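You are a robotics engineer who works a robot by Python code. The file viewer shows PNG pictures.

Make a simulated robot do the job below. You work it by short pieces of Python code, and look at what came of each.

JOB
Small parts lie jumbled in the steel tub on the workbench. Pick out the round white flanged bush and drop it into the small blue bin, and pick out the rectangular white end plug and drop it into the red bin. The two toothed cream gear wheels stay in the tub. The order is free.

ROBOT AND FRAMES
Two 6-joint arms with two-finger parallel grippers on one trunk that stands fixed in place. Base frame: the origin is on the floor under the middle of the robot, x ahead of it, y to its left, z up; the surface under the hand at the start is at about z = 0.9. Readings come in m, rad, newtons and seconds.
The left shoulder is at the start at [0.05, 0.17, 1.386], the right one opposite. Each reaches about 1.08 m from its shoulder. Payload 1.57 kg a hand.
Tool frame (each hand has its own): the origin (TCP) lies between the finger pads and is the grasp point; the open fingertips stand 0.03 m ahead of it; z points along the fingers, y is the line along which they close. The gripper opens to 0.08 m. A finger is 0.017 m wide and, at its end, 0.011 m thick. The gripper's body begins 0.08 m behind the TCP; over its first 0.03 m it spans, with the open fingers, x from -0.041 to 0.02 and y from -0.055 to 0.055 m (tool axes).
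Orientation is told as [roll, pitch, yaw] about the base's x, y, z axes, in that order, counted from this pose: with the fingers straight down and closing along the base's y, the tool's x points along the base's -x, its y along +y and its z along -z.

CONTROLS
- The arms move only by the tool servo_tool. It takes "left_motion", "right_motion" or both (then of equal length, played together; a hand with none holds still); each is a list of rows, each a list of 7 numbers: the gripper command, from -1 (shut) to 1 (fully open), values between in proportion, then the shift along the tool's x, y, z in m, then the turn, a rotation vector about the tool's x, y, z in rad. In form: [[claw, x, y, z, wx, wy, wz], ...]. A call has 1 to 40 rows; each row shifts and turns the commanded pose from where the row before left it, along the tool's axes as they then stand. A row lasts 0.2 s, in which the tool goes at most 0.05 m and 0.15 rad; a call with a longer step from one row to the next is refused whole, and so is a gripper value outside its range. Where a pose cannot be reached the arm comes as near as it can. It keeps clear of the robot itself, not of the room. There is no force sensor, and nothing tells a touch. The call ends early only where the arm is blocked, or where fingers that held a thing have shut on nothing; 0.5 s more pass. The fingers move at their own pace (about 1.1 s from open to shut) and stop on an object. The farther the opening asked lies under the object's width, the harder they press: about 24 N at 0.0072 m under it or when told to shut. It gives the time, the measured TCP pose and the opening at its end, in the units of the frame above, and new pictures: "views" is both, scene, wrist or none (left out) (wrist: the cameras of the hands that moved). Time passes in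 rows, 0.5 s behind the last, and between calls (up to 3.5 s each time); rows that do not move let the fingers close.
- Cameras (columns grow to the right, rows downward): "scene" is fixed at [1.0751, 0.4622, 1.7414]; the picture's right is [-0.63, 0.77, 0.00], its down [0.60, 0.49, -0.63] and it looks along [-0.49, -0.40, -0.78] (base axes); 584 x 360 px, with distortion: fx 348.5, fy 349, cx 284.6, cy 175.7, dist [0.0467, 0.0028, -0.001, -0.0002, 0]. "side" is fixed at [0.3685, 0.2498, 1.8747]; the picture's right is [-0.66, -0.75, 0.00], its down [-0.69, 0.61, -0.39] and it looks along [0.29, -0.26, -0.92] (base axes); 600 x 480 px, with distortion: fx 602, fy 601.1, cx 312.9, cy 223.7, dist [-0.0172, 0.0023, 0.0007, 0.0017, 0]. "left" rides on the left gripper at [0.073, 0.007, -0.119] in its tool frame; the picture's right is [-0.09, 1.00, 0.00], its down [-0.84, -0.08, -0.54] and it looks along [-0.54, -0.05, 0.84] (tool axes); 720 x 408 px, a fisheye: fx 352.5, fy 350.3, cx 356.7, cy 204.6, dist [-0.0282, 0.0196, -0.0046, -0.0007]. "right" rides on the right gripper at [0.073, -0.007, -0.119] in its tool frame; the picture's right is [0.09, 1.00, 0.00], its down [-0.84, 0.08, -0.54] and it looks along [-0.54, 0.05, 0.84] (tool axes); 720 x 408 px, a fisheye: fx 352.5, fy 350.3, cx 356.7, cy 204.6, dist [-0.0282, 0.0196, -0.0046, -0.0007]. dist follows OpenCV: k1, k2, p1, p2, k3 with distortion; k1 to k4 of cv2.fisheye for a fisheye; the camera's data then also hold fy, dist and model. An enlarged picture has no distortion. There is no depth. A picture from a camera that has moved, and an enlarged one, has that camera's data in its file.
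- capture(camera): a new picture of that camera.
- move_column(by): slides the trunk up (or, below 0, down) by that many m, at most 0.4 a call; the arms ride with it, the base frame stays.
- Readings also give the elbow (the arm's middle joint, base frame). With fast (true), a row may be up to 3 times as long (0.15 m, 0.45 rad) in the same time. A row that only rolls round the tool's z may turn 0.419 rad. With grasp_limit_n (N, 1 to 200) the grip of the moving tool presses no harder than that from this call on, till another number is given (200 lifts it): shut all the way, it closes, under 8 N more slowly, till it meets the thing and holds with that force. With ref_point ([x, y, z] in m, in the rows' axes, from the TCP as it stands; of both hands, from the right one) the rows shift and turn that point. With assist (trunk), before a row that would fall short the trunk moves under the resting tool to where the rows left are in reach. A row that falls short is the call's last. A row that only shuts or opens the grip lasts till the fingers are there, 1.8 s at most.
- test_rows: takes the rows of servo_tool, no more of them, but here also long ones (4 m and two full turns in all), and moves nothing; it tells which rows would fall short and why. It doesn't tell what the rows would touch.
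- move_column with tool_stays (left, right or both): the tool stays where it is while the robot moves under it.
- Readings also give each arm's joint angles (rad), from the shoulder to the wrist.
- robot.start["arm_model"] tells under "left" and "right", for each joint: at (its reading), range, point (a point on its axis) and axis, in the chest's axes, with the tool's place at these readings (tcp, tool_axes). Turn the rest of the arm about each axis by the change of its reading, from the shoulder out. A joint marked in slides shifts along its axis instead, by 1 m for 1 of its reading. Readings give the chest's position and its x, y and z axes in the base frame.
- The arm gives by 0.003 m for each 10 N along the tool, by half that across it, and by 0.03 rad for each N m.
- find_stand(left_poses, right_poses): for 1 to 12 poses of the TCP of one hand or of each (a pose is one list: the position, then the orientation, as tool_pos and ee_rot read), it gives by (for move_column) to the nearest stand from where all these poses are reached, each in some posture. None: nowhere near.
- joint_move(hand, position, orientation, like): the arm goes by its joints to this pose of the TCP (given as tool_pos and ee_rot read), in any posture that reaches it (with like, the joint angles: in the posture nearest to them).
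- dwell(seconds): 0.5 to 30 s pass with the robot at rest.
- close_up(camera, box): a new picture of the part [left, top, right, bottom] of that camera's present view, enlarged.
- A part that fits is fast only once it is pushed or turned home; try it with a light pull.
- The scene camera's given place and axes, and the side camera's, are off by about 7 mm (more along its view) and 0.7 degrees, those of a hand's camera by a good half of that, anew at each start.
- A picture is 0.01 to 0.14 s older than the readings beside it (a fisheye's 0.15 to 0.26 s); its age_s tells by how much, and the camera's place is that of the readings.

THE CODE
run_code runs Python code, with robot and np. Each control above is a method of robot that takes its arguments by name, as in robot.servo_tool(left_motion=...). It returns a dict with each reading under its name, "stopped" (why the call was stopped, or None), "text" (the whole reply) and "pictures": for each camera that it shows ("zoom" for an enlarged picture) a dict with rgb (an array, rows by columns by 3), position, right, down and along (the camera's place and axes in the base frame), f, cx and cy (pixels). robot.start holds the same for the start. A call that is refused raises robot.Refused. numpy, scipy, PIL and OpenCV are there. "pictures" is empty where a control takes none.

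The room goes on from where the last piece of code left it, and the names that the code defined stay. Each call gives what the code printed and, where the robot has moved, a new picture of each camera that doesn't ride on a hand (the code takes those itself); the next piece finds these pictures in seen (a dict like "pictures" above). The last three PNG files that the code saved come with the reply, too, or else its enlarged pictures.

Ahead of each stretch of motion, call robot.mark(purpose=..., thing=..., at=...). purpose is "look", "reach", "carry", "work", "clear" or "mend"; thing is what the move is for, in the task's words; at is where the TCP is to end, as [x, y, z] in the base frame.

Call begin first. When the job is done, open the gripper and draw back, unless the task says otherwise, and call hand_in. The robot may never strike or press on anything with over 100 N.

Request:
begin()

```text
The code runs in /workdir/runs/start0.
time_s: 0.0
left_tool_pos: [0.6578, 0.4331, 1.1645]
left_ee_rot: [0.0, 0.001, 0.0]
left_gripper_width: 0.08
left_joint angles: [0.408, 0.0, 0.127, 0.134, 0.0, -1.571, -0.408]
left_elbow: [0.5664, 0.3934, 1.3866]
right_tool_pos: [0.7637, -0.2019, 1.1658]
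right_ee_rot: [0.001, -0.001, 0.0]
right_gripper_width: 0.0802
right_joint angles: [0.047, 0.0, 0.141, 0.171, 0.0, -1.571, -0.047]
right_elbow: [0.665, -0.1957, 1.3837]
trunk travel left (down, up): [-0.891, 0.079]
chest position: [0.0007, 0.001, 1.3852]
chest axes: [[1.0, 0.0, -0.0007], [0.0, 1.0, -0.0003], [0.0007, 0.0003, 1.0]]
at 0 s; pictures: scene, side
```

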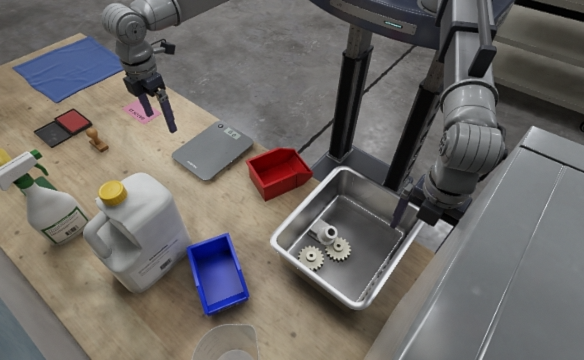

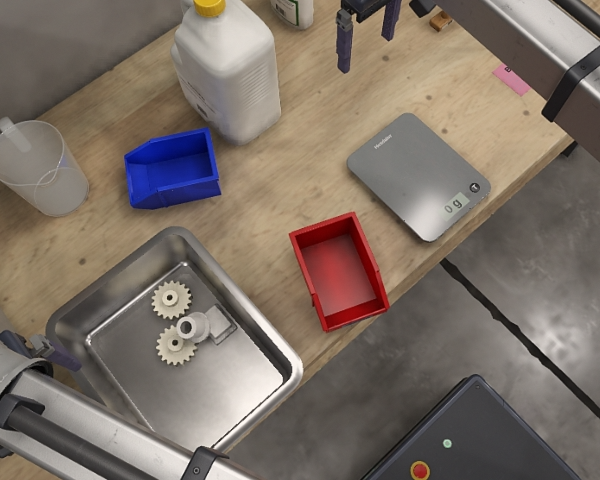

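```python
from PIL import Image
print(robot.start.keys())
r=robot.close_up(camera="side",box=[140,270,250,380]); z1=r['pictures']['zoom']; print({k:v for k,v in z1.items() if k!='rgb'}, z1['rgb'].shape)
Image.fromarray(z1['rgb']).save('z1.png')
r=robot.close_up(camera="scene",box=[285,205,365,280]); z2=r['pictures']['zoom'];print({k:v for k,v in z2.items() if k!='rgb'}, z2['rgb'].shape)
Image.fromarray(z2['rgb']).save('z2.png')
r=robot.capture(camera="left"); l0=r['pictures']['left'];print({k:v for k,v in l0.items() if k!='rgb'})
Image.fromarray(l0['rgb']).save('l0.png')
print(robot.start['arm_model'])
```

```text
dict_keys(['stopped', 'text', 'time_s', 'left_tool_pos', 'left_ee_rot', 'left_gripper_width', 'left_joint angles', 'left_elbow', 'right_tool_pos', 'right_ee_rot', 'right_gripper_width', 'right_joint angles', 'right_elbow', 'trunk travel left (down, up)', 'chest position', 'chest axes', 'pictures', 'arm_model'])
{'position': array([0.3685, 0.2498, 1.8747]), 'right': array([-0.6647, -0.7471,  0.    ]), 'down': array([-0.6875,  0.6116, -0.3914]), 'along': array([ 0.2924, -0.2602, -0.9202]), 'f': 2606.1, 'cx': 811.7, 'cy': -200.8, 'age_s': 0.032} (479, 600, 3)
{'position': array([1.0751, 0.4622, 1.7414]), 'right': array([-0.6349,  0.7726,  0.    ]), 'down': array([ 0.5997,  0.4928, -0.6304]), 'along': array([-0.4871, -0.4002, -0.7763]), 'f': 1677.3, 'cx': 97.8, 'cy': -140.6, 'age_s': 0.044} (359, 584, 3)
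{'position': array([0.5845, 0.4379, 1.2839]), 'right': array([ 0.0939,  0.9956, -0.0017]), 'down': array([ 0.8374, -0.078 ,  0.541 ]), 'along': array([ 0.5385, -0.0522, -0.841 ]), 'f': 352.5, 'cx': 356.7, 'cy': 204.6, 'fy': 350.3, 'dist': array([-0.0282,  0.0196, -0.0046, -0.0007]), 'model': 'fisheye', 'age_s': 0.177}
{'left': {'at': [0.40806, 0.0, 0.12723, 0.13369, 0.0, -1.5708, -0.40806], 'range': [[-1.8675, 1.8675], [0.0, 0.0], [0.0, 0.24435], [0.0, 0.24435], [-2.86234, 2.86234], [-2.00713, 2.00713], [-3.00197, 3.00197]], 'point': [[0.0491, 0.1696, -0.1092], [0.049, 0.1696, 0.0008], [0.4228, 0.3311, 0.0011], [0.564, 0.3921, 0.0012], [0.564, 0.3921, 0.0012], [0.6557, 0.4318, 0.0013], [0.6558, 0.4319, -0.0637]], 'axis': [[-0.0007, -0.0003, 1.0], [0.0, 0.0, 0.0], [0.9179, 0.3968, 0.0008], [0.9179, 0.3968, 0.0008], [-0.9179, -0.3968, -0.0008], [0.3968, -0.9179, 0.0], [-0.0007, -0.0003, 1.0]], 'slides': [False, False, True, True, False, False, False], 'tcp': [0.6559, 0.4319, -0.2187], 'tool_axes': [[-1.0, 0.0, -0.0007], [0.0, 1.0, 0.0003], [0.0007, 0.0003, -1.0]]}, 'right': {'at': [0.04643, 0.0, 0.14155, 0.17157, 0.0, -1.5708, -0.04643], 'range': [[-1.8675, 1.8675], [0.0, 0.0], [0.0, 0.24435], [0.0, 0.24435], [-2.86234, 2.86234], [-2.00713, 2.00713], [-3.00197, 3.00197]], 'point': [[0.0491, -0.1704, -0.1093], [0.049, -0.1704, 0.0007], [0.4701, -0.19, 0.001], [0.6616, -0.1989, 0.0011], [0.6616, -0.1989, 0.0011], [0.7615, -0.2035, 0.0012], [0.7615, -0.2035, -0.0638]], 'axis': [[0.0007, 0.0003, -1.0], [0.0, 0.0, 0.0], [0.9989, -0.0463, 0.0007], [0.9989, -0.0463, 0.0007], [0.9989, -0.0463, 0.0007], [-0.0463, -0.9989, -0.0003], [0.0007, 0.0002, -1.0]], 'slides': [False, False, True, True, False, False, False], 'tcp': [0.7616, -0.2034, -0.2188], 'tool_axes': [[-1.0, 0.0, -0.0007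], [0.0, 1.0, 0.0002], [0.0007, 0.0002, -1.0]]}}
at 0 s; pictures: z1.png, z2.png, l0.png
```

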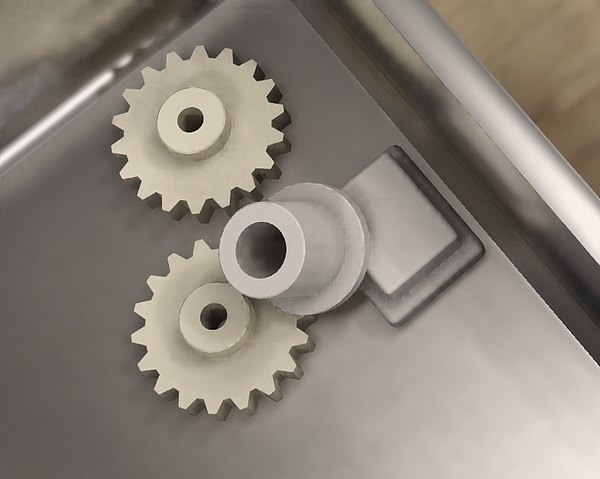

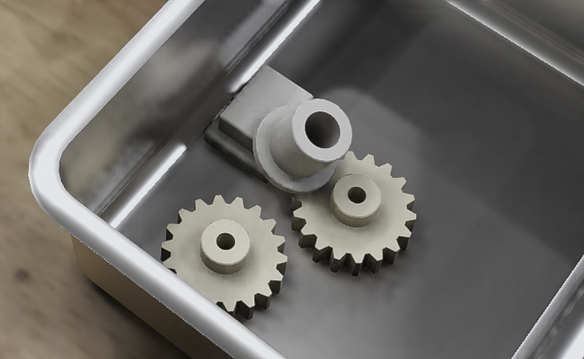

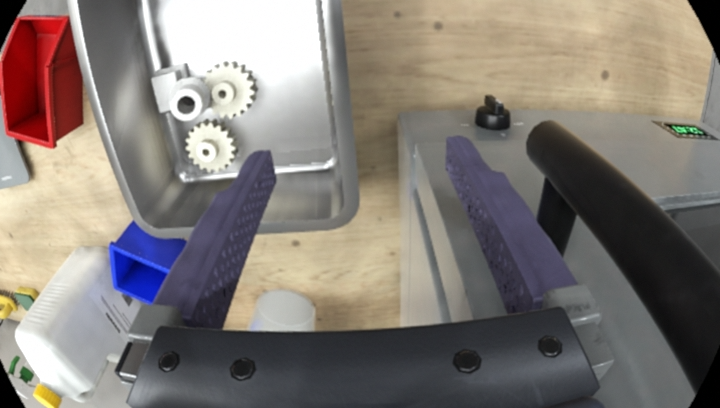

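```python
r=robot.close_up(camera="left",box=[130,45,280,185]); z3=r['pictures']['zoom']; print({k:v for k,v in z3.items() if k!='rgb'}, z3['rgb'].shape)
Image.fromarray(z3['rgb']).save('z3.png')
r=robot.capture(camera="right"); r0=r['pictures']['right'];print({k:v for k,v in r0.items() if k!='rgb'})
Image.fromarray(r0['rgb']).save('r0.png')
sc=robot.start['pictures']['scene']; sd=robot.start['pictures']['side']
print({k:v for k,v in sc.items() if k!='rgb'})
Image.fromarray(sc['rgb']).resize((1752,1080),Image.LANCZOS).save('sc.png')
print(robot.test_rows(left_motion=[[1,0,-0.1,0,0,0,0],[1,0,0,0.05,0,0,0],[1,0,0,0.05,0,0,0],[1,0,0,0.1,0,0,0]])['text'])
```

```text
{'position': array([0.5845, 0.4379, 1.2839]), 'right': array([ 0.0939,  0.9956, -0.0017]), 'down': array([ 0.8374, -0.078 ,  0.541 ]), 'along': array([ 0.5385, -0.0522, -0.841 ]), 'f': 1172.9, 'cx': 979.8, 'cy': 740.6, 'age_s': 0.177} (720, 720, 3)
{'position': array([ 0.6905, -0.2103,  1.2836]), 'right': array([-9.280e-02,  9.956e-01, -3.000e-04]), 'down': array([0.8375, 0.0783, 0.5408]), 'along': array([ 0.5385,  0.05  , -0.8412]), 'f': 352.5, 'cx': 356.7, 'cy': 204.6, 'fy': 350.3, 'dist': array([-0.0282,  0.0196, -0.0046, -0.0007]), 'model': 'fisheye', 'age_s': 0.228}
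{'position': array([1.0751, 0.4622, 1.7414]), 'right': array([-0.6349,  0.7726,  0.    ]), 'down': array([ 0.5997,  0.4928, -0.6304]), 'along': array([-0.4871, -0.4002, -0.7763]), 'f': 348.5, 'cx': 284.6, 'cy': 175.7, 'fy': 349.0, 'dist': array([ 0.0467,  0.0028, -0.001 , -0.0002,  0.    ]), 'model': 'radial', 'age_s': 0.044}
left hand would fall short: row 2, 3, 4 (row 2: the arm can't take that pose from this posture; short by 0.05 m and 0.0 rad; the last pose is in reach with the trunk moved by -0.2 m; with assist the robot looks for a place from which the rows are in reach)
at 0 s; pictures: scene, side, z3.png, r0.png, sc.png
```

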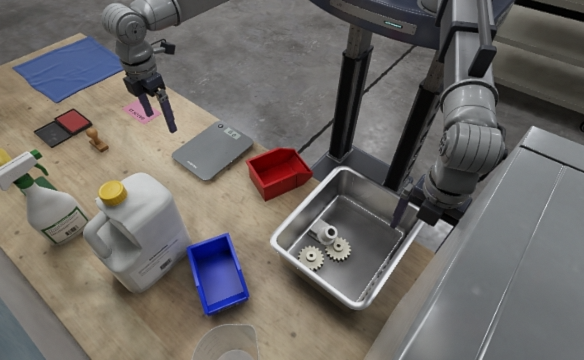

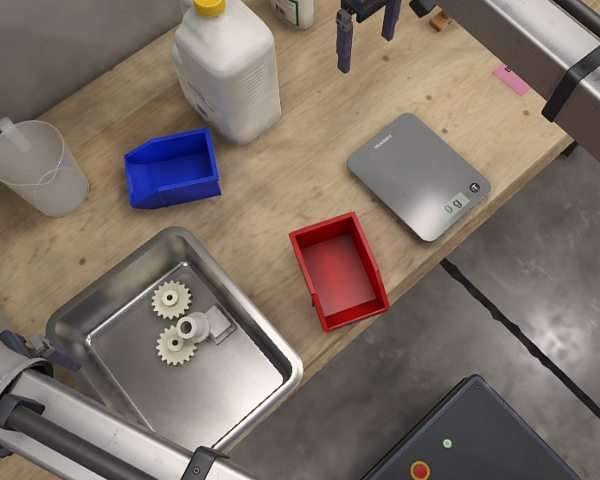

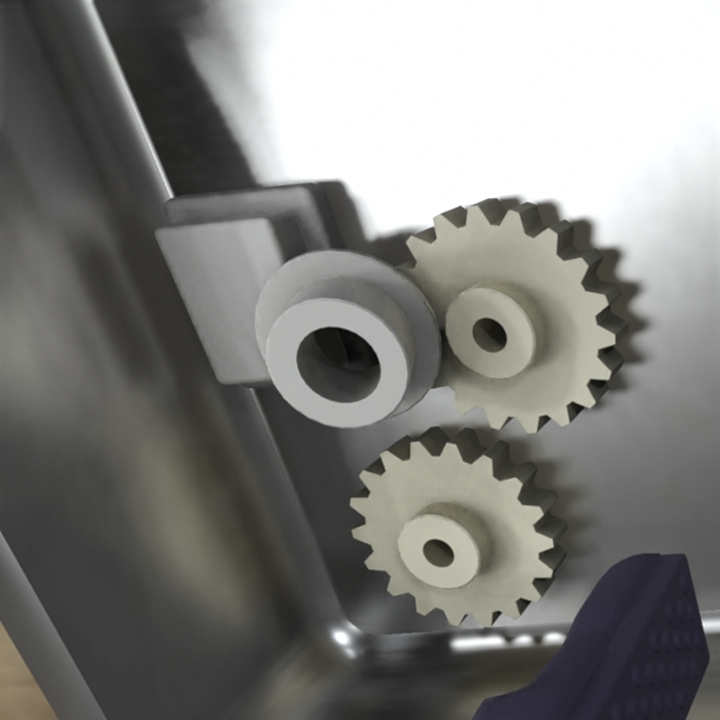

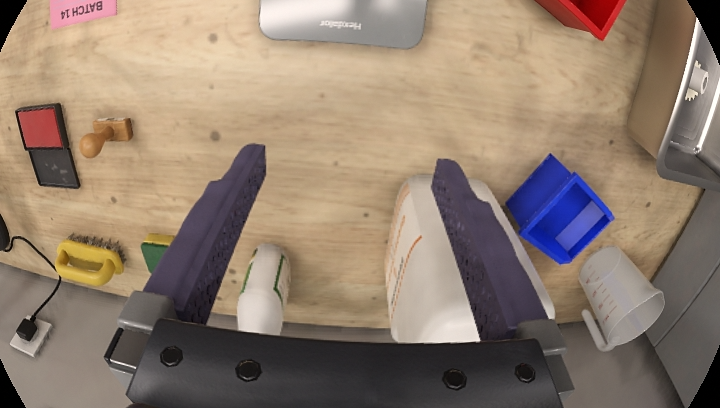

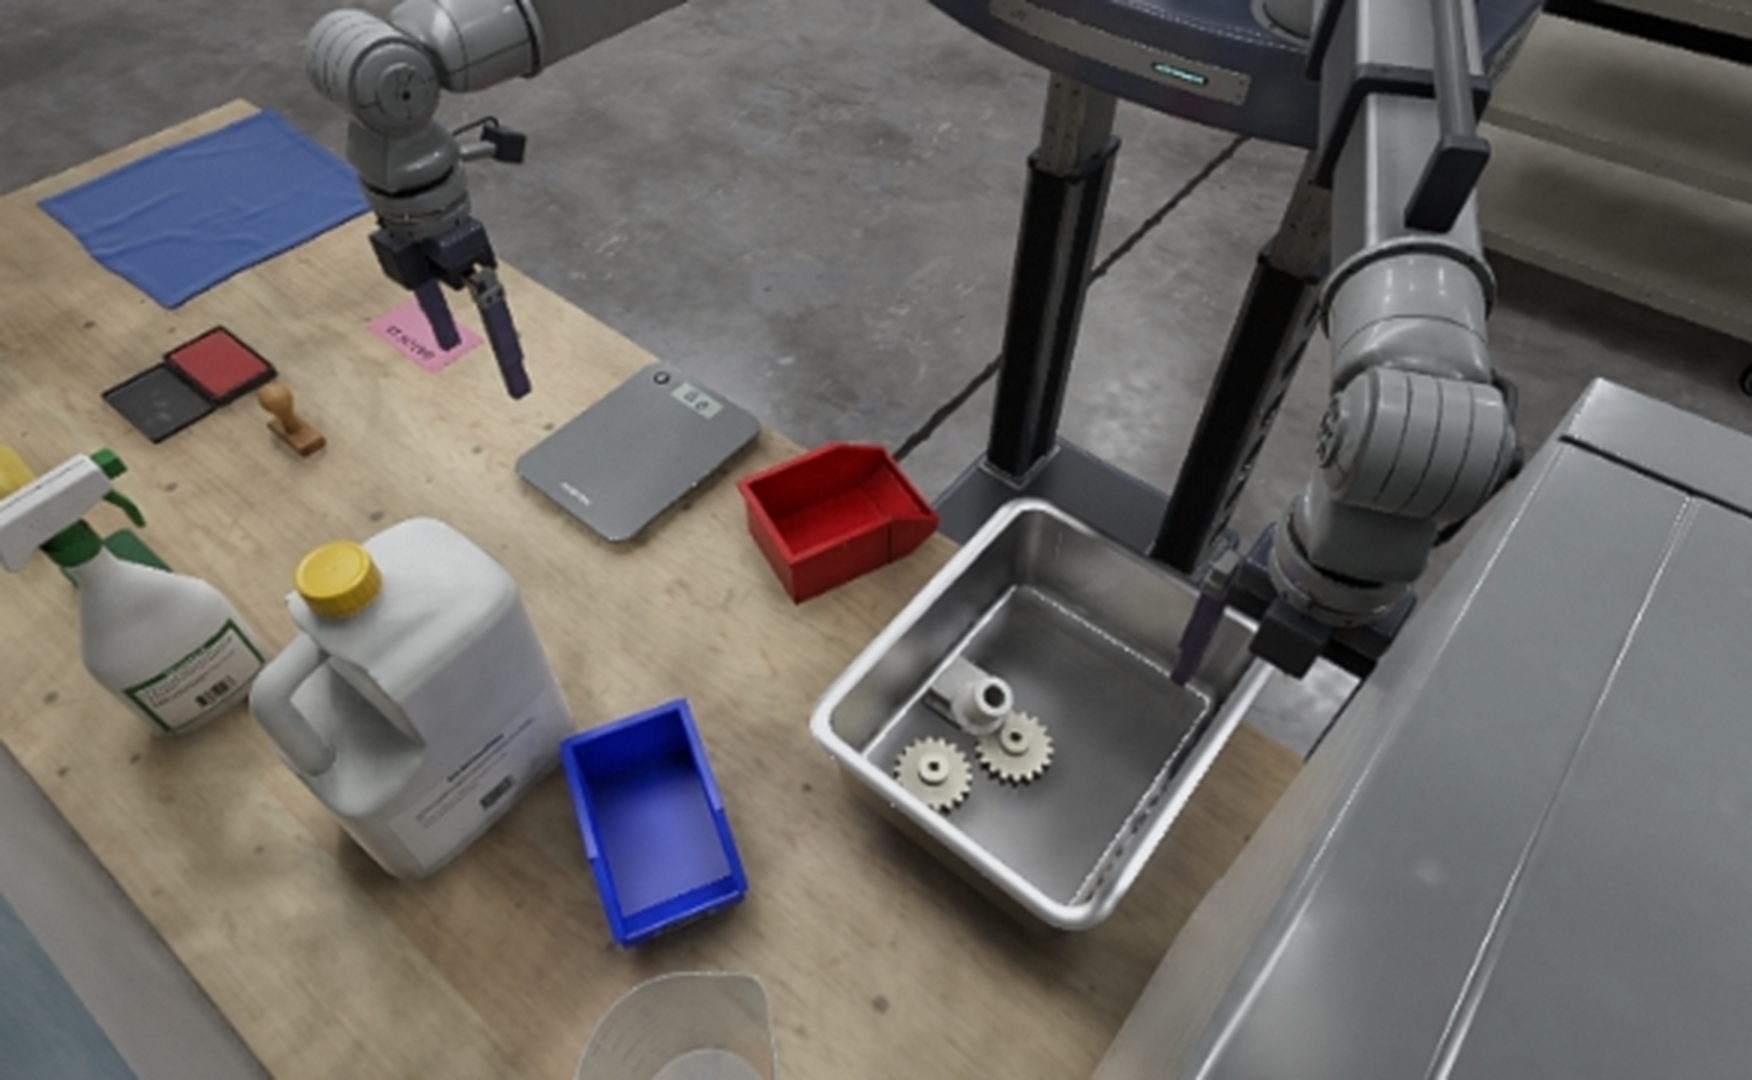

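```python
import cv2
def ray(c,u,v):
    K=np.array([[c['f'],0,c['cx']],[0,c.get('fy',c['f']),c['cy']],[0,0,1.]])
    p=np.array([[[u,v]]],float)
    if 'dist' in c and c.get('model')=='fisheye':
        q=cv2.fisheye.undistortPoints(p,K,np.array(c['dist'],float))[0,0]
    elif 'dist' in c:
        q=cv2.undistortPoints(p,K,np.array(c['dist'],float))[0,0]
    else:
        q=np.array([(u-c['cx'])/c['f'],(v-c['cy'])/c['f']])
    d=q[0]*np.array(c['right'])+q[1]*np.array(c['down'])+np.array(c['along'])
    return np.array(c['position'],float),d/np.linalg.norm(d)
def proj(c,P):
    P=np.atleast_2d(np.array(P,float))
    R=np.array([c['right'],c['down'],c['along']])
    X=(P-c['position'])@R.T
    K=np.array([[c['f'],0,c['cx']],[0,c.get('fy',c['f']),c['cy']],[0,0,1.]])
    if c.get('model')=='fisheye':
        return cv2.fisheye.projectPoints(X[None],np.zeros(3),np.zeros(3),K,np.array(c['dist'],float))[0][0]
    return cv2.projectPoints(X,np.zeros(3),np.zeros(3),K,np.array(c.get('dist',np.zeros(5)),float))[0][:,0]
def tri(*obs):
    A=np.zeros((3,3));b=np.zeros(3);rs=[]
    for c,u,v in obs:
        o,d=ray(c,u,v);M=np.eye(3)-np.outer(d,d);A+=M;b+=M@o;rs.append((o,M))
    P=np.linalg.solve(A,b)
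    return P.round(4),[round(float(np.linalg.norm(M@(P-o))),4) for o,M in rs]
def onz(c,u,v,z):
    o,d=ray(c,u,v);return (o+d*(z-o[2])/d[2]).round(4)
pts={'gearA hole':((191,120),(226,241),(438,553)),
'gearB hole':((213,316),(356,195),(489,334)),
'bush top':((262,250),(322,130),(339,363)),
'plug c1':((388,294),(266,65),(267,219)),
'plug c2':((387,151),(219,116),(220,383)),
}
for k,(a,b,c) in pts.items():
    print(k,tri((z1,*a),(z2,*b),(z3,*c)),tri((z1,*a),(z2,*b)),tri((z1,*a),(z3,*c)),tri((z2,*b),(z3,*c)))
print(tri((z1,457,237),(z3,156,229)))
Image.fromarray(sd['rgb']).resize((1500,1200),Image.LANCZOS).save('sd.png')
Image.fromarray(l0['rgb']).resize((1440,816),Image.LANCZOS).save('l0.png')
```

```text
gearA hole (array([0.7232, 0.25  , 0.9297]), [0.0074, 0.0098, 0.0029]) (array([0.7238, 0.2511, 0.9274]), [0.0085, 0.0085]) (array([0.7268, 0.2429, 0.9227]), [0.0015, 0.0015]) (array([0.7219, 0.2555, 0.9339]), [0.0058, 0.0058])
gearB hole (array([0.6578, 0.2882, 0.93  ]), [0.008, 0.0097, 0.0027]) (array([0.6587, 0.2892, 0.9288]), [0.0088, 0.0088]) (array([0.6606, 0.2816, 0.9222]), [0.0026, 0.0026]) (array([0.6568, 0.2934, 0.9342]), [0.0056, 0.0056])
bush top (array([0.6546, 0.26  , 0.9638]), [0.0079, 0.0094, 0.0026]) (array([0.6555, 0.2609, 0.9625]), [0.0086, 0.0086]) (array([0.6571, 0.2532, 0.9574]), [0.0026, 0.0026]) (array([0.6536, 0.2658, 0.9682]), [0.0052, 0.0052])
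plug c1 (array([0.6228, 0.2242, 0.9285]), [0.0048, 0.0113, 0.008]) (array([0.6248, 0.2222, 0.9392]), [0.0067, 0.0067]) (array([0.6237, 0.229 , 0.9236]), [0.003, 0.003]) (array([0.619 , 0.2171, 0.9167]), [0.0086, 0.0086])
plug c2 (array([0.6645, 0.2025, 0.9291]), [0.0076, 0.009, 0.0026]) (array([0.6654, 0.2032, 0.9276]), [0.0082, 0.0082]) (array([0.6668, 0.1956, 0.9237]), [0.0026, 0.0026]) (array([0.6635, 0.2085, 0.9335]), [0.005, 0.005])
(array([0.6232, 0.1969, 0.9245]), [0.003, 0.003])
at 0 s; pictures: sd.png, l0.png
```

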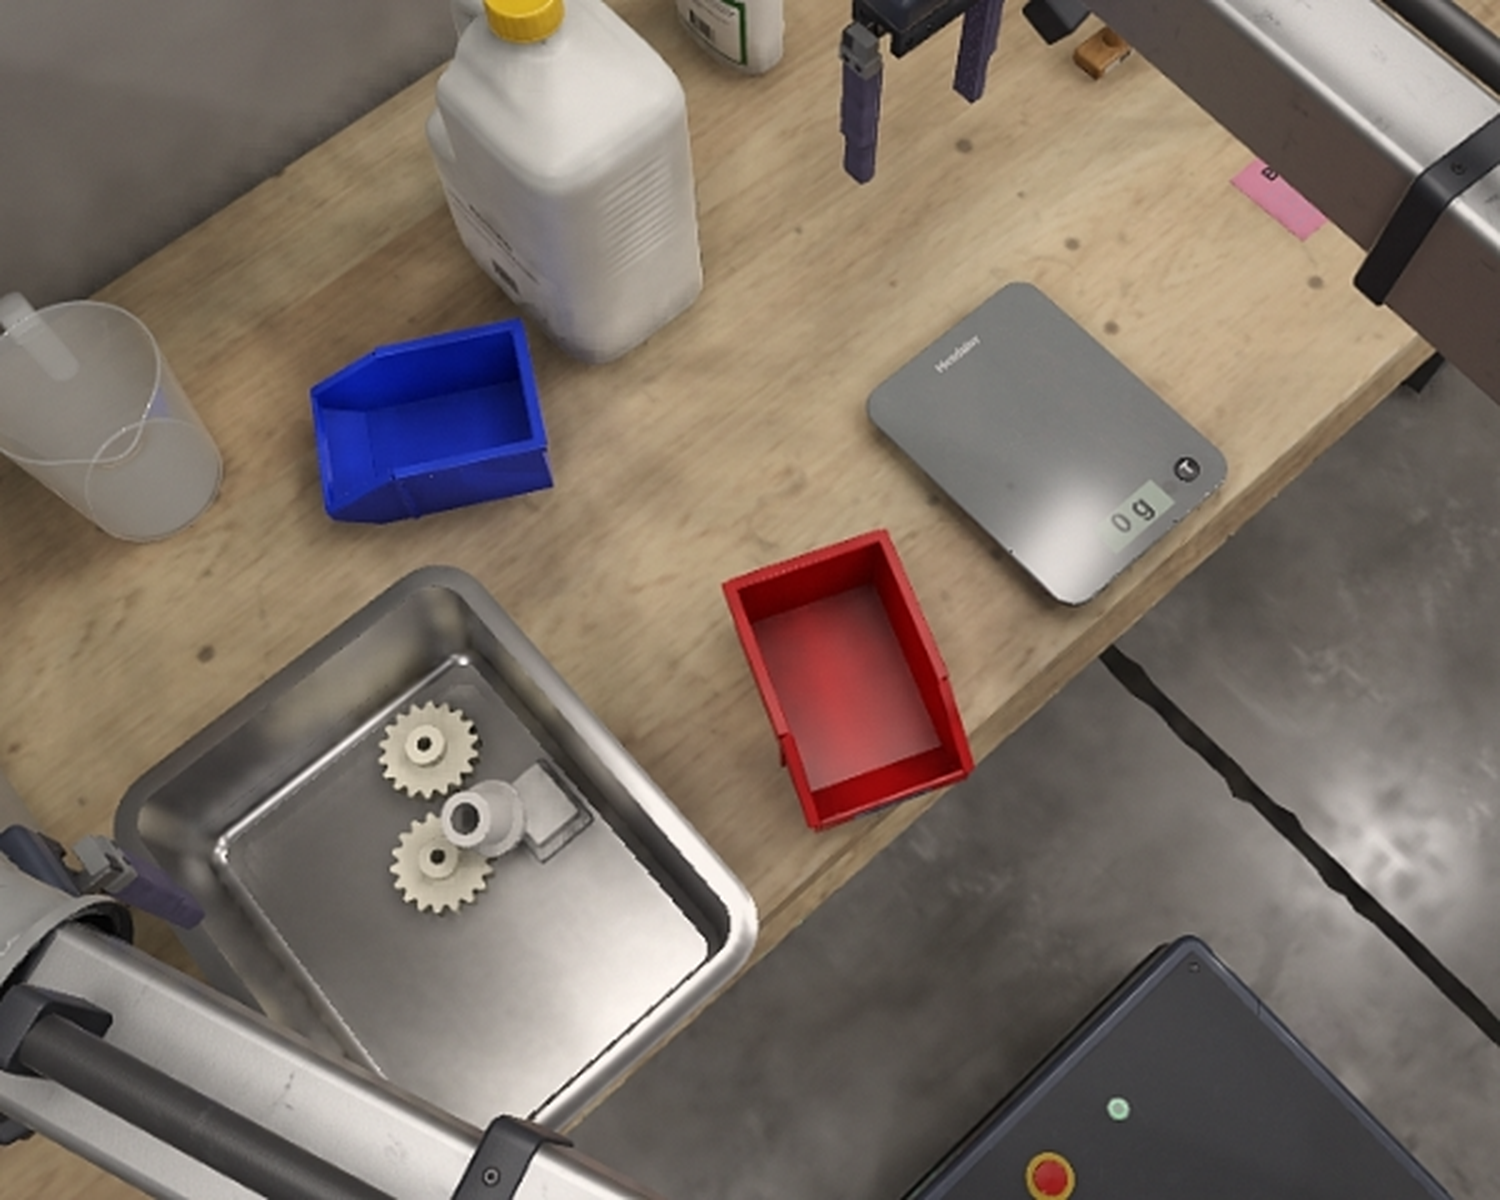

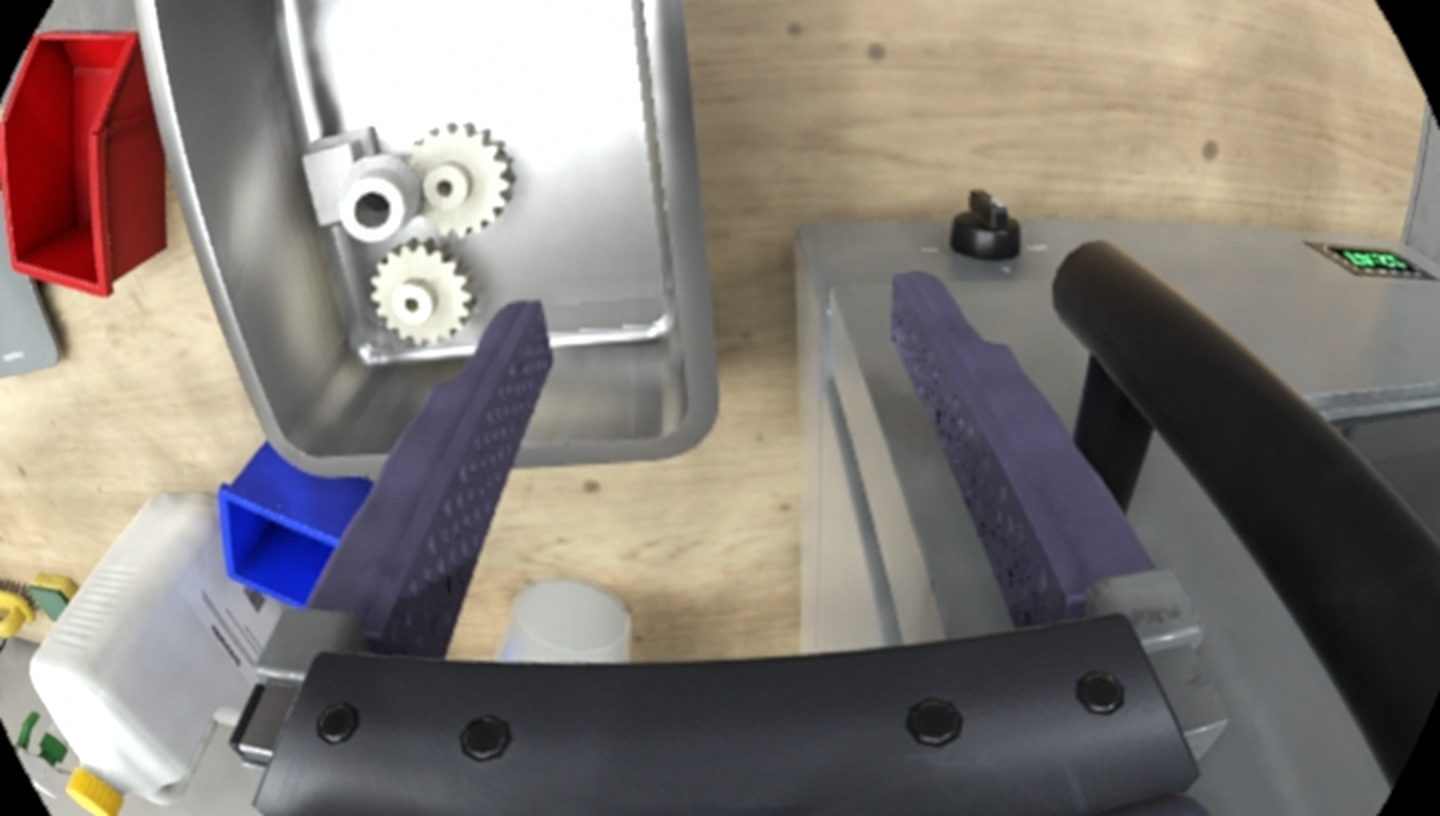

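```python
Z={}
def zoom(name,cam,box):
    z=robot.close_up(camera=cam,box=box)['pictures']['zoom'];Z[name]=z;return z
def sheet(names,fn):
    ims=[Z[n]['rgb'] for n in names];H=max(i.shape[0] for i in ims)
    out=np.hstack([np.pad(i,((0,H-i.shape[0]),(0,0),(0,0))) for i in ims]);Image.fromarray(out).save(fn);print(fn,[i.shape for i in ims])
zoom('sd_red','side',[270,200,410,340]);zoom('sc_red','scene',[235,138,325,208]);sheet(['sd_red','sc_red'],'a.png')
zoom('sd_blue','side',[110,115,235,220]);zoom('sc_blue','scene',[165,225,275,325]);sheet(['sd_blue','sc_blue'],'b.png')
zoom('sd_rf','side',[315,0,415,85]);zoom('sc_rf','scene',[115,70,205,140]);sheet(['sd_rf','sc_rf'],'c.png')
```

```text
a.png [(479, 600, 3), (359, 584, 3)]
b.png [(479, 600, 3), (359, 584, 3)]
c.png [(479, 600, 3), (359, 584, 3)]
at 0 s; pictures: a.png, b.png, c.png
```

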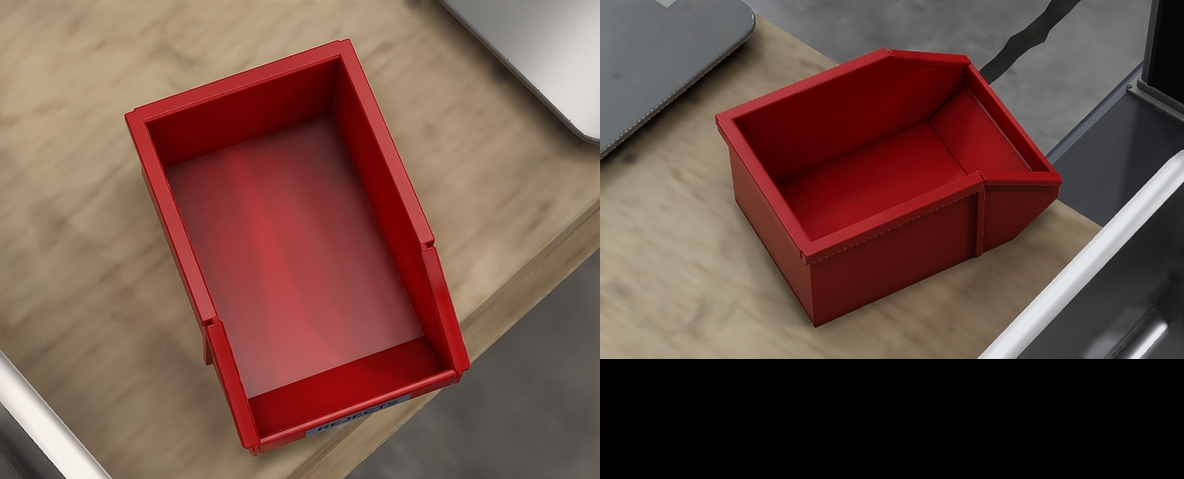

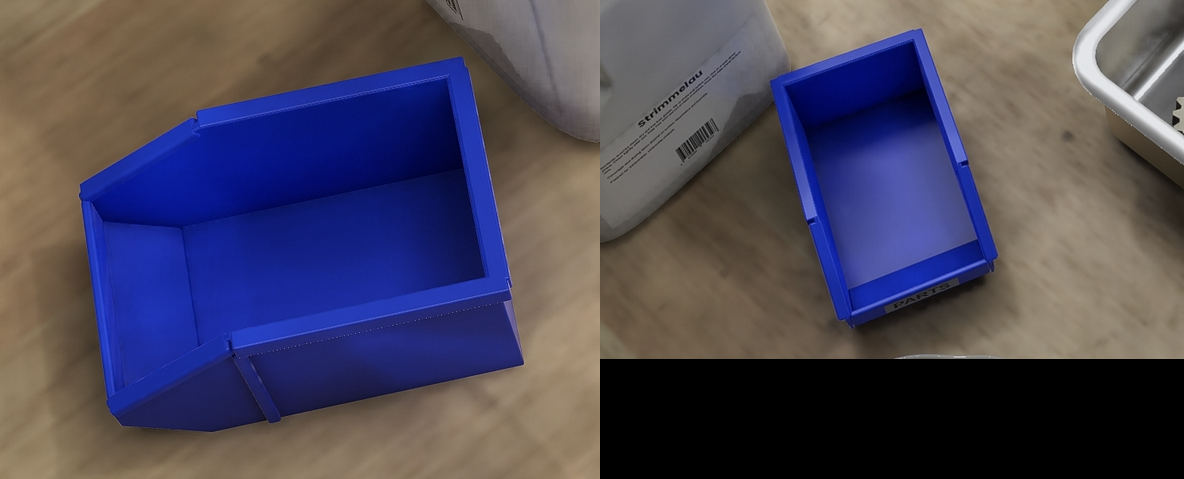

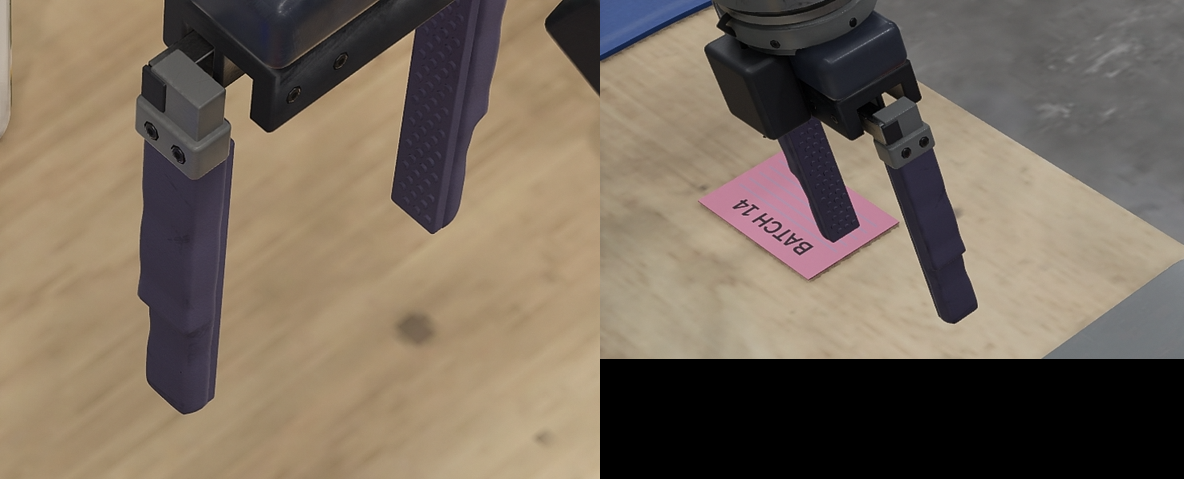

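```python
zoom('l_red','left',[0,5,100,160]);zoom('r_blue','right',[495,145,625,275]);sheet(['l_red','r_blue'],'a.png')
zoom('l_f1','left',[205,135,305,235]);zoom('l_f2','left',[425,120,525,220]);sheet(['l_f1','l_f2'],'b.png')
zoom('sd_lf','side',[0,310,100,390]);zoom('sc_lf','scene',[375,165,465,240]);sheet(['sd_lf','sc_lf'],'c.png')
L=np.array(robot.start['left_tool_pos']);Rr=np.array(robot.start['right_tool_pos'])
for n,T,s in [('l_f1',L,-1),('l_f2',L,1),('sd_lf',L,-1),('sc_lf',L,-1),('sd_rf',Rr,-1),('sc_rf',Rr,-1),('sd_rf',Rr,1),('sc_rf',Rr,1)]:
    print(n,s,proj(Z[n],[T+[dx,s*0.04,-0.03] for dx in(-.0085,.0085)]).round(0).tolist())
```

```text
a.png [(720, 720, 3), (720, 720, 3)]
b.png [(720, 720, 3), (720, 720, 3)]
c.png [(479, 600, 3), (359, 584, 3)]
l_f1 -1 [[525.0, 180.0], [573.0, 382.0]]
l_f2 1 [[137.0, 202.0], [127.0, 405.0]]
sd_lf -1 [[424.0, 391.0], [379.0, 328.0]]
sc_lf -1 [[162.0, 273.0], [142.0, 300.0]]
sd_rf -1 [[412.0, 242.0], [369.0, 205.0]]
sc_rf -1 [[253.0, 230.0], [225.0, 247.0]]
sd_rf 1 [[198.0, 402.0], [155.0, 363.0]]
sc_rf 1 [[355.0, 299.0], [327.0, 318.0]]
at 0 s; pictures: a.png, b.png, c.png
```

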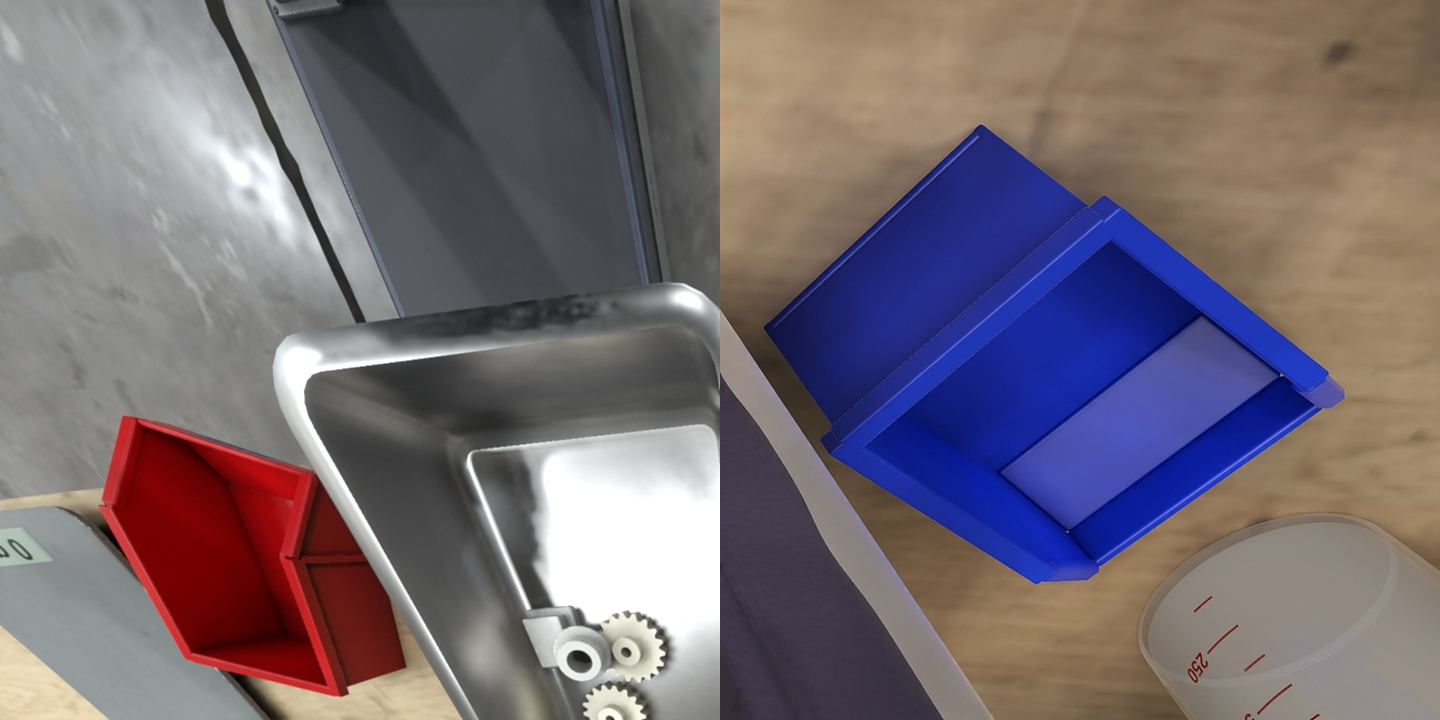

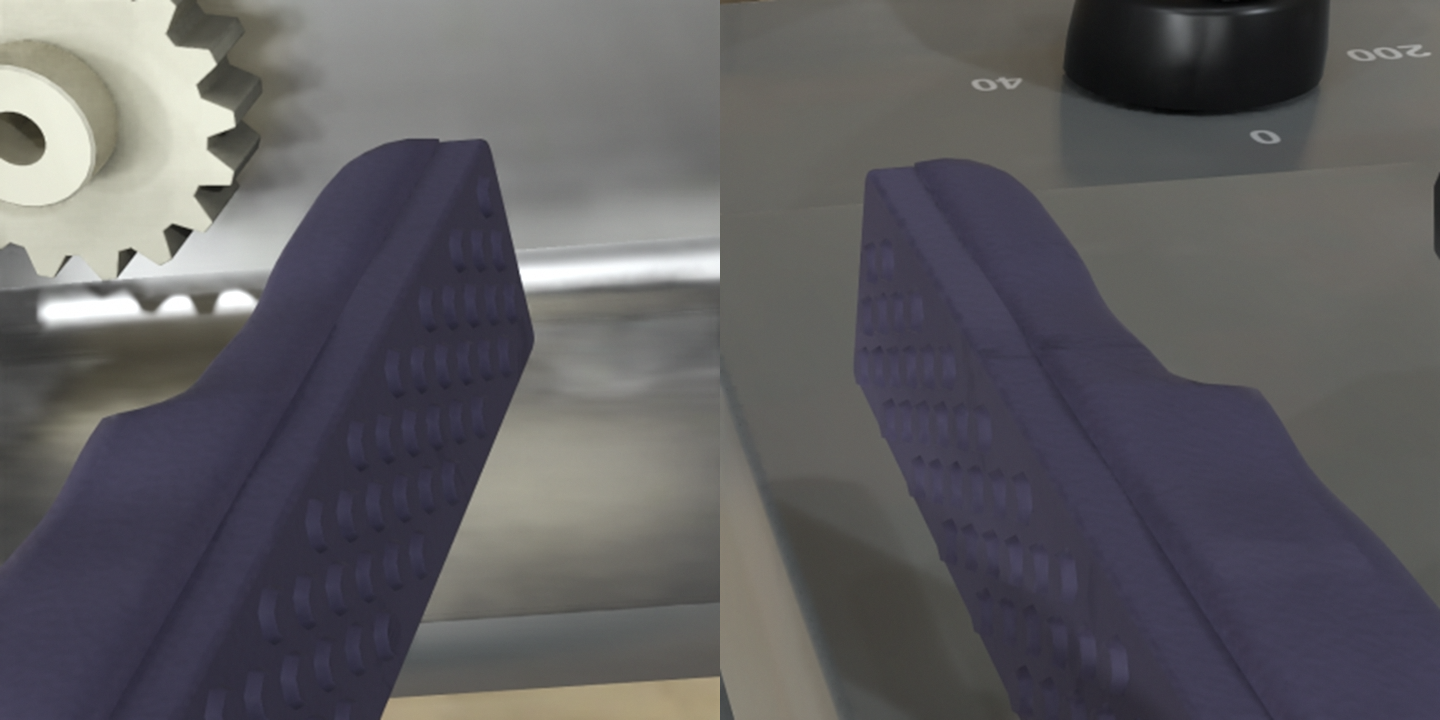

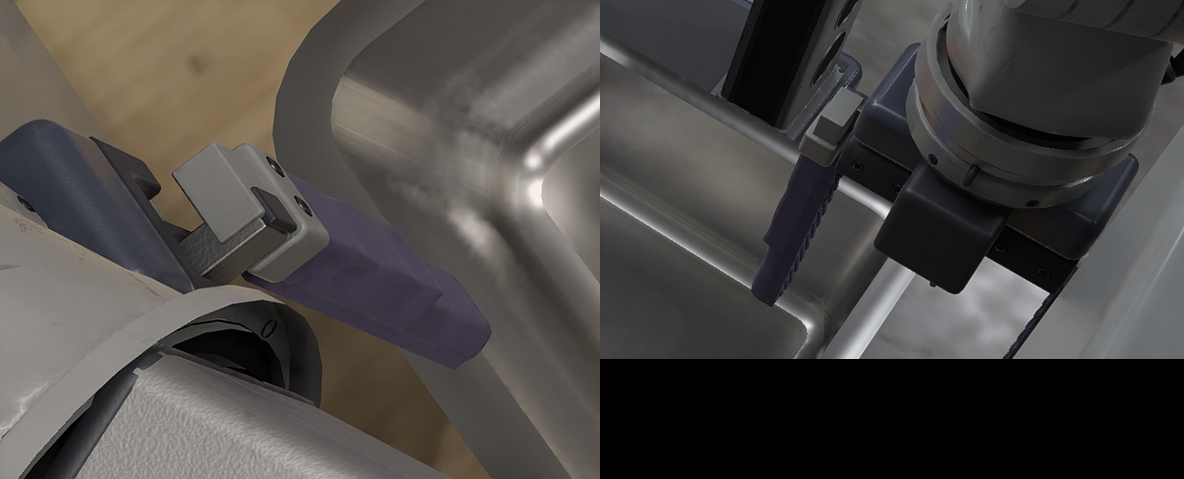

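```python
from scipy.optimize import least_squares
from scipy.spatial.transform import Rotation as Rot
Z.update(sd_p=z1,sc_p=z2,l_p=z3,sd_0=sd,sc_0=sc,l_0=l0,r_0=r0)
CI={'sd':0,'sc':1,'l':2,'r':3}
def corr(c,x):
    R=np.array([c['right'],c['down'],c['along']]).T
    U,_,Vt=np.linalg.svd(R);R=U@Vt
    R2=R@Rot.from_rotvec(x[3:6]).as_matrix()
    d=dict(c);d['position']=np.array(c['position'])+R@x[:3];d['right'],d['down'],d['along']=R2.T
    return d
known=[('l_f1',L+[-.0085,-.04,-.03],(487,139),4),('l_f1',L+[.0085,-.04,-.03],(535,342),4),('l_f2',L+[-.0085,.04,-.03],(148,170),4),('l_f2',L+[.0085,.04,-.03],(133,372),4),
('sd_rf',Rr+[-.0085,-.04,-.03],(432,235),4),('sd_rf',Rr+[.0085,-.04,-.03],(391,199),4),('sc_rf',Rr+[-.0085,-.04,-.03],(260,226),3),('sc_rf',Rr+[.0085,-.04,-.03],(232,243),3),
('sd_rf',Rr+[-.0085,.04,-.03],(214,397),5),('sd_lf',L+[-.0085,-.04,-.03],(450,369),6),('sc_lf',L+[.0085,-.04,-.03],(172,306),4)]
ties={'gA':[('sd_p',191,120),('sc_p',226,241),('l_p',438,553)],
'gB':[('sd_p',213,316),('sc_p',356,195),('l_p',489,334)],
'bush':[('sd_p',262,250),('sc_p',322,130),('l_p',339,363)],
'pc2':[('sd_p',387,151),('sc_p',219,116),('l_p',220,383)],
'pc3':[('sd_p',458,237),('sc_p',266,65),('l_p',156,229)],
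'pc1':[('sd_p',388,294),('l_p',267,219)],
'r1':[('sd_red',146,122),('sc_red',210,240),('l_red',333,686)],
'r2':[('sd_red',340,55),('sc_red',131,119),('l_red',192,653)],
'rb':[('sc_red',215,327),('l_red',406,667)],
'b1':[('sd_blue',485,277),('sc_blue',314,41),('r_blue',392,240)],
'b2':[('sd_blue',448,77),('sc_blue',184,84),('r_blue',146,446)],
'bb':[('sd_blue',524,364),('r_blue',261,124)],
'bf':[('sd_blue',183,227),('r_blue',281,471)],
}
def BA():
    global XC,PT
    keys=list(ties)
    x0=np.concatenate([np.zeros(24)]+[tri(*[(Z[n],u,v) for n,u,v in ties[k]])[0] for k in keys])
    sig=np.array([.004,.004,.007,.007,.007,.007]*2+[.0025,.0025,.003,.004,.004,.004]*2)
    def res(x):
        cc={n:corr(Z[n],x[6*CI[n.split('_')[0]]:][:6]) for n in Z}
        r=[x[:24]/sig]
        for n,P,uv,s in known: r.append((proj(cc[n],P)[0]-uv)/s)
        for i,k in enumerate(keys):
            for n,u,v in ties[k]: r.append((proj(cc[n],x[24+3*i:27+3*i])[0]-(u,v))/1.5)
        return np.concatenate(r)
    s=least_squares(res,x0,x_scale=0.01)
    XC=s.x[:24].reshape(4,6);PT={k:s.x[24+3*i:27+3*i] for i,k in enumerate(keys)}
    print(XC.round(4));print({k:v.round(4).tolist() for k,v in PT.items()});print(s.fun.round(1))
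BA()
def C(n): return corr(Z[n],XC[CI[n.split('_')[0]]])
```

```text
[[-0.0018  0.001  -0.0023 -0.0017 -0.0034 -0.0017]
 [-0.0028 -0.0013  0.0155 -0.0019 -0.0073  0.0015]
 [ 0.0013  0.0019  0.0061 -0.0001 -0.     -0.0075]
 [ 0.0017  0.0002 -0.0021 -0.0014  0.0024  0.0009]]
{'gA': [0.7269, 0.2495, 0.93], 'gB': [0.6618, 0.2869, 0.9292], 'bush': [0.6588, 0.2589, 0.9625], 'pc2': [0.669, 0.2016, 0.9281], 'pc3': [0.6261, 0.202, 0.9275], 'pc1': [0.6263, 0.2343, 0.9279], 'r1': [0.66, 0.0359, 0.9709], 'r2': [0.6238, -0.0559, 0.973], 'rb': [0.6634, 0.0372, 0.8975], 'b1': [0.8361, 0.0679, 0.97], 'b2': [0.9137, 0.0254, 0.9711], 'bb': [0.8315, 0.0656, 0.8992], 'bf': [0.9686, 0.1319, 0.9045]}
[-0.5  0.3 -0.3 -0.2 -0.5 -0.2 -0.7 -0.3  2.2 -0.3 -1.   0.2  0.5  0.8
  2.  -0.  -0.  -1.9  0.7  0.1 -0.7 -0.4  0.6  0.2  0.2 -0.9  1.   1.6
 -1.  -1.6 -0.3  1.2 -0.3  0.1 -0.8 -0.2  0.4 -0.4  0.3 -0.1  0.6 -0.5
  0.1  0.7  0.4 -0.3 -0.5 -0.5 -0.4 -0.5  0.2 -0.6  0.2 -0.2  0.2 -0.2
  0.2  0.   0.1  0.1 -0.1 -0.2  0.1  0.1 -0.  -0.  -0.1 -0.3  0.2 -0.
 -0.2 -0.1 -0.3 -0.2  0.1 -0.2 -0.  -0.1  0.  -0.1  0.4  0.4  0.3  1.9
 -1.9  0.7  0.4  0.4  0.2 -0.2  0.1  1.2 -0.  -0.2  0.2  0.  -0.2 -0.
 -0.5 -0.   0.1 -0.2  0.1 -0.2 -0.   0.2  0.1 -0.1  0.1  0.1  0.   0.1
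  0.2  0.3 -0.1  0.3]
at 0 s; pictures: none, as the robot has not moved
```

```python
def circ(c,n,r,N=180):
    n=n/np.linalg.norm(n);a=np.cross(n,[1,0,0]);a/=np.linalg.norm(a);b=np.cross(n,a);t=np.linspace(0,2*np.pi,N)
    return c+r*(np.outer(np.cos(t),a)+np.outer(np.sin(t),b))
top={'sd_p':[(219,250),(262,201),(305,250),(262,299)],'sc_p':[(292,125),(320,98),(352,133),(325,162)],'l_p':[(266,355),(333,298),(412,372),(345,428)]}
fl={'sd_p':[(305,183),(363,247),(305,314)],'sc_p':[(256,143),(270,112)],'l_p':[(255,318),(335,253),(440,345)]}
def rr(x):
    c=x[:3];n=np.array([x[3],x[4],1]);n/=np.linalg.norm(n);r=[]
    for D,cc,rad in((top,c,x[5]),(fl,c-n*x[6],x[7])):
        for k,ps in D.items():
            for p in ps:
                o,d=ray(C(k),*p);P=o+d*((cc-o)@n)/(d@n);r.append(np.linalg.norm(P-cc)-rad)
    return np.array(r)*1000
s=least_squares(rr,[*PT['bush'],0,0.3,.018,.035,.026],x_scale=.01);print(s.x.round(4),s.fun.round(1))
bc=s.x[:3];bn=np.array([s.x[3],s.x[4],1]);bn/=np.linalg.norm(bn);br,bl,bfr=s.x[5:];print(bn,np.degrees(np.arccos(bn[2])))
ims=[]
for k in['sd_p','sc_p','l_p']:
    im=Z[k]['rgb'].copy()
    for cc,rad in((bc,br),(bc-bn*bl,bfr),(bc-bn*bl,br)):
        cv2.polylines(im,[proj(C(k),circ(cc,bn,rad)).round().astype(np.int32)],True,(255,0,0),1)
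    ims.append(np.pad(im,((0,720-im.shape[0]),(0,0),(0,0))))
Image.fromarray(np.hstack(ims)).save('a.png')
zoom('sd_tub','side',[35,215,315,465]);zoom('sc_tub','scene',[260,160,430,320]);sheet(['sd_tub','sc_tub'],'b.png')
```

```text
[ 0.659   0.2591  0.9626 -0.0084  0.3837  0.017   0.0335  0.0237] [-0.4  0.2  0.   0.1 -0.3  0.3 -0.1 -0.   0.  -0.2  0.4  0.1 -0.2 -0.
  0.3  0.2 -0.   0.1 -0.3  0.1]
[-0.00781128  0.35821207  0.93360757] 20.995659772006636
b.png [(479, 600, 3), (359, 584, 3)]
at 0 s; pictures: a.png, b.png
```

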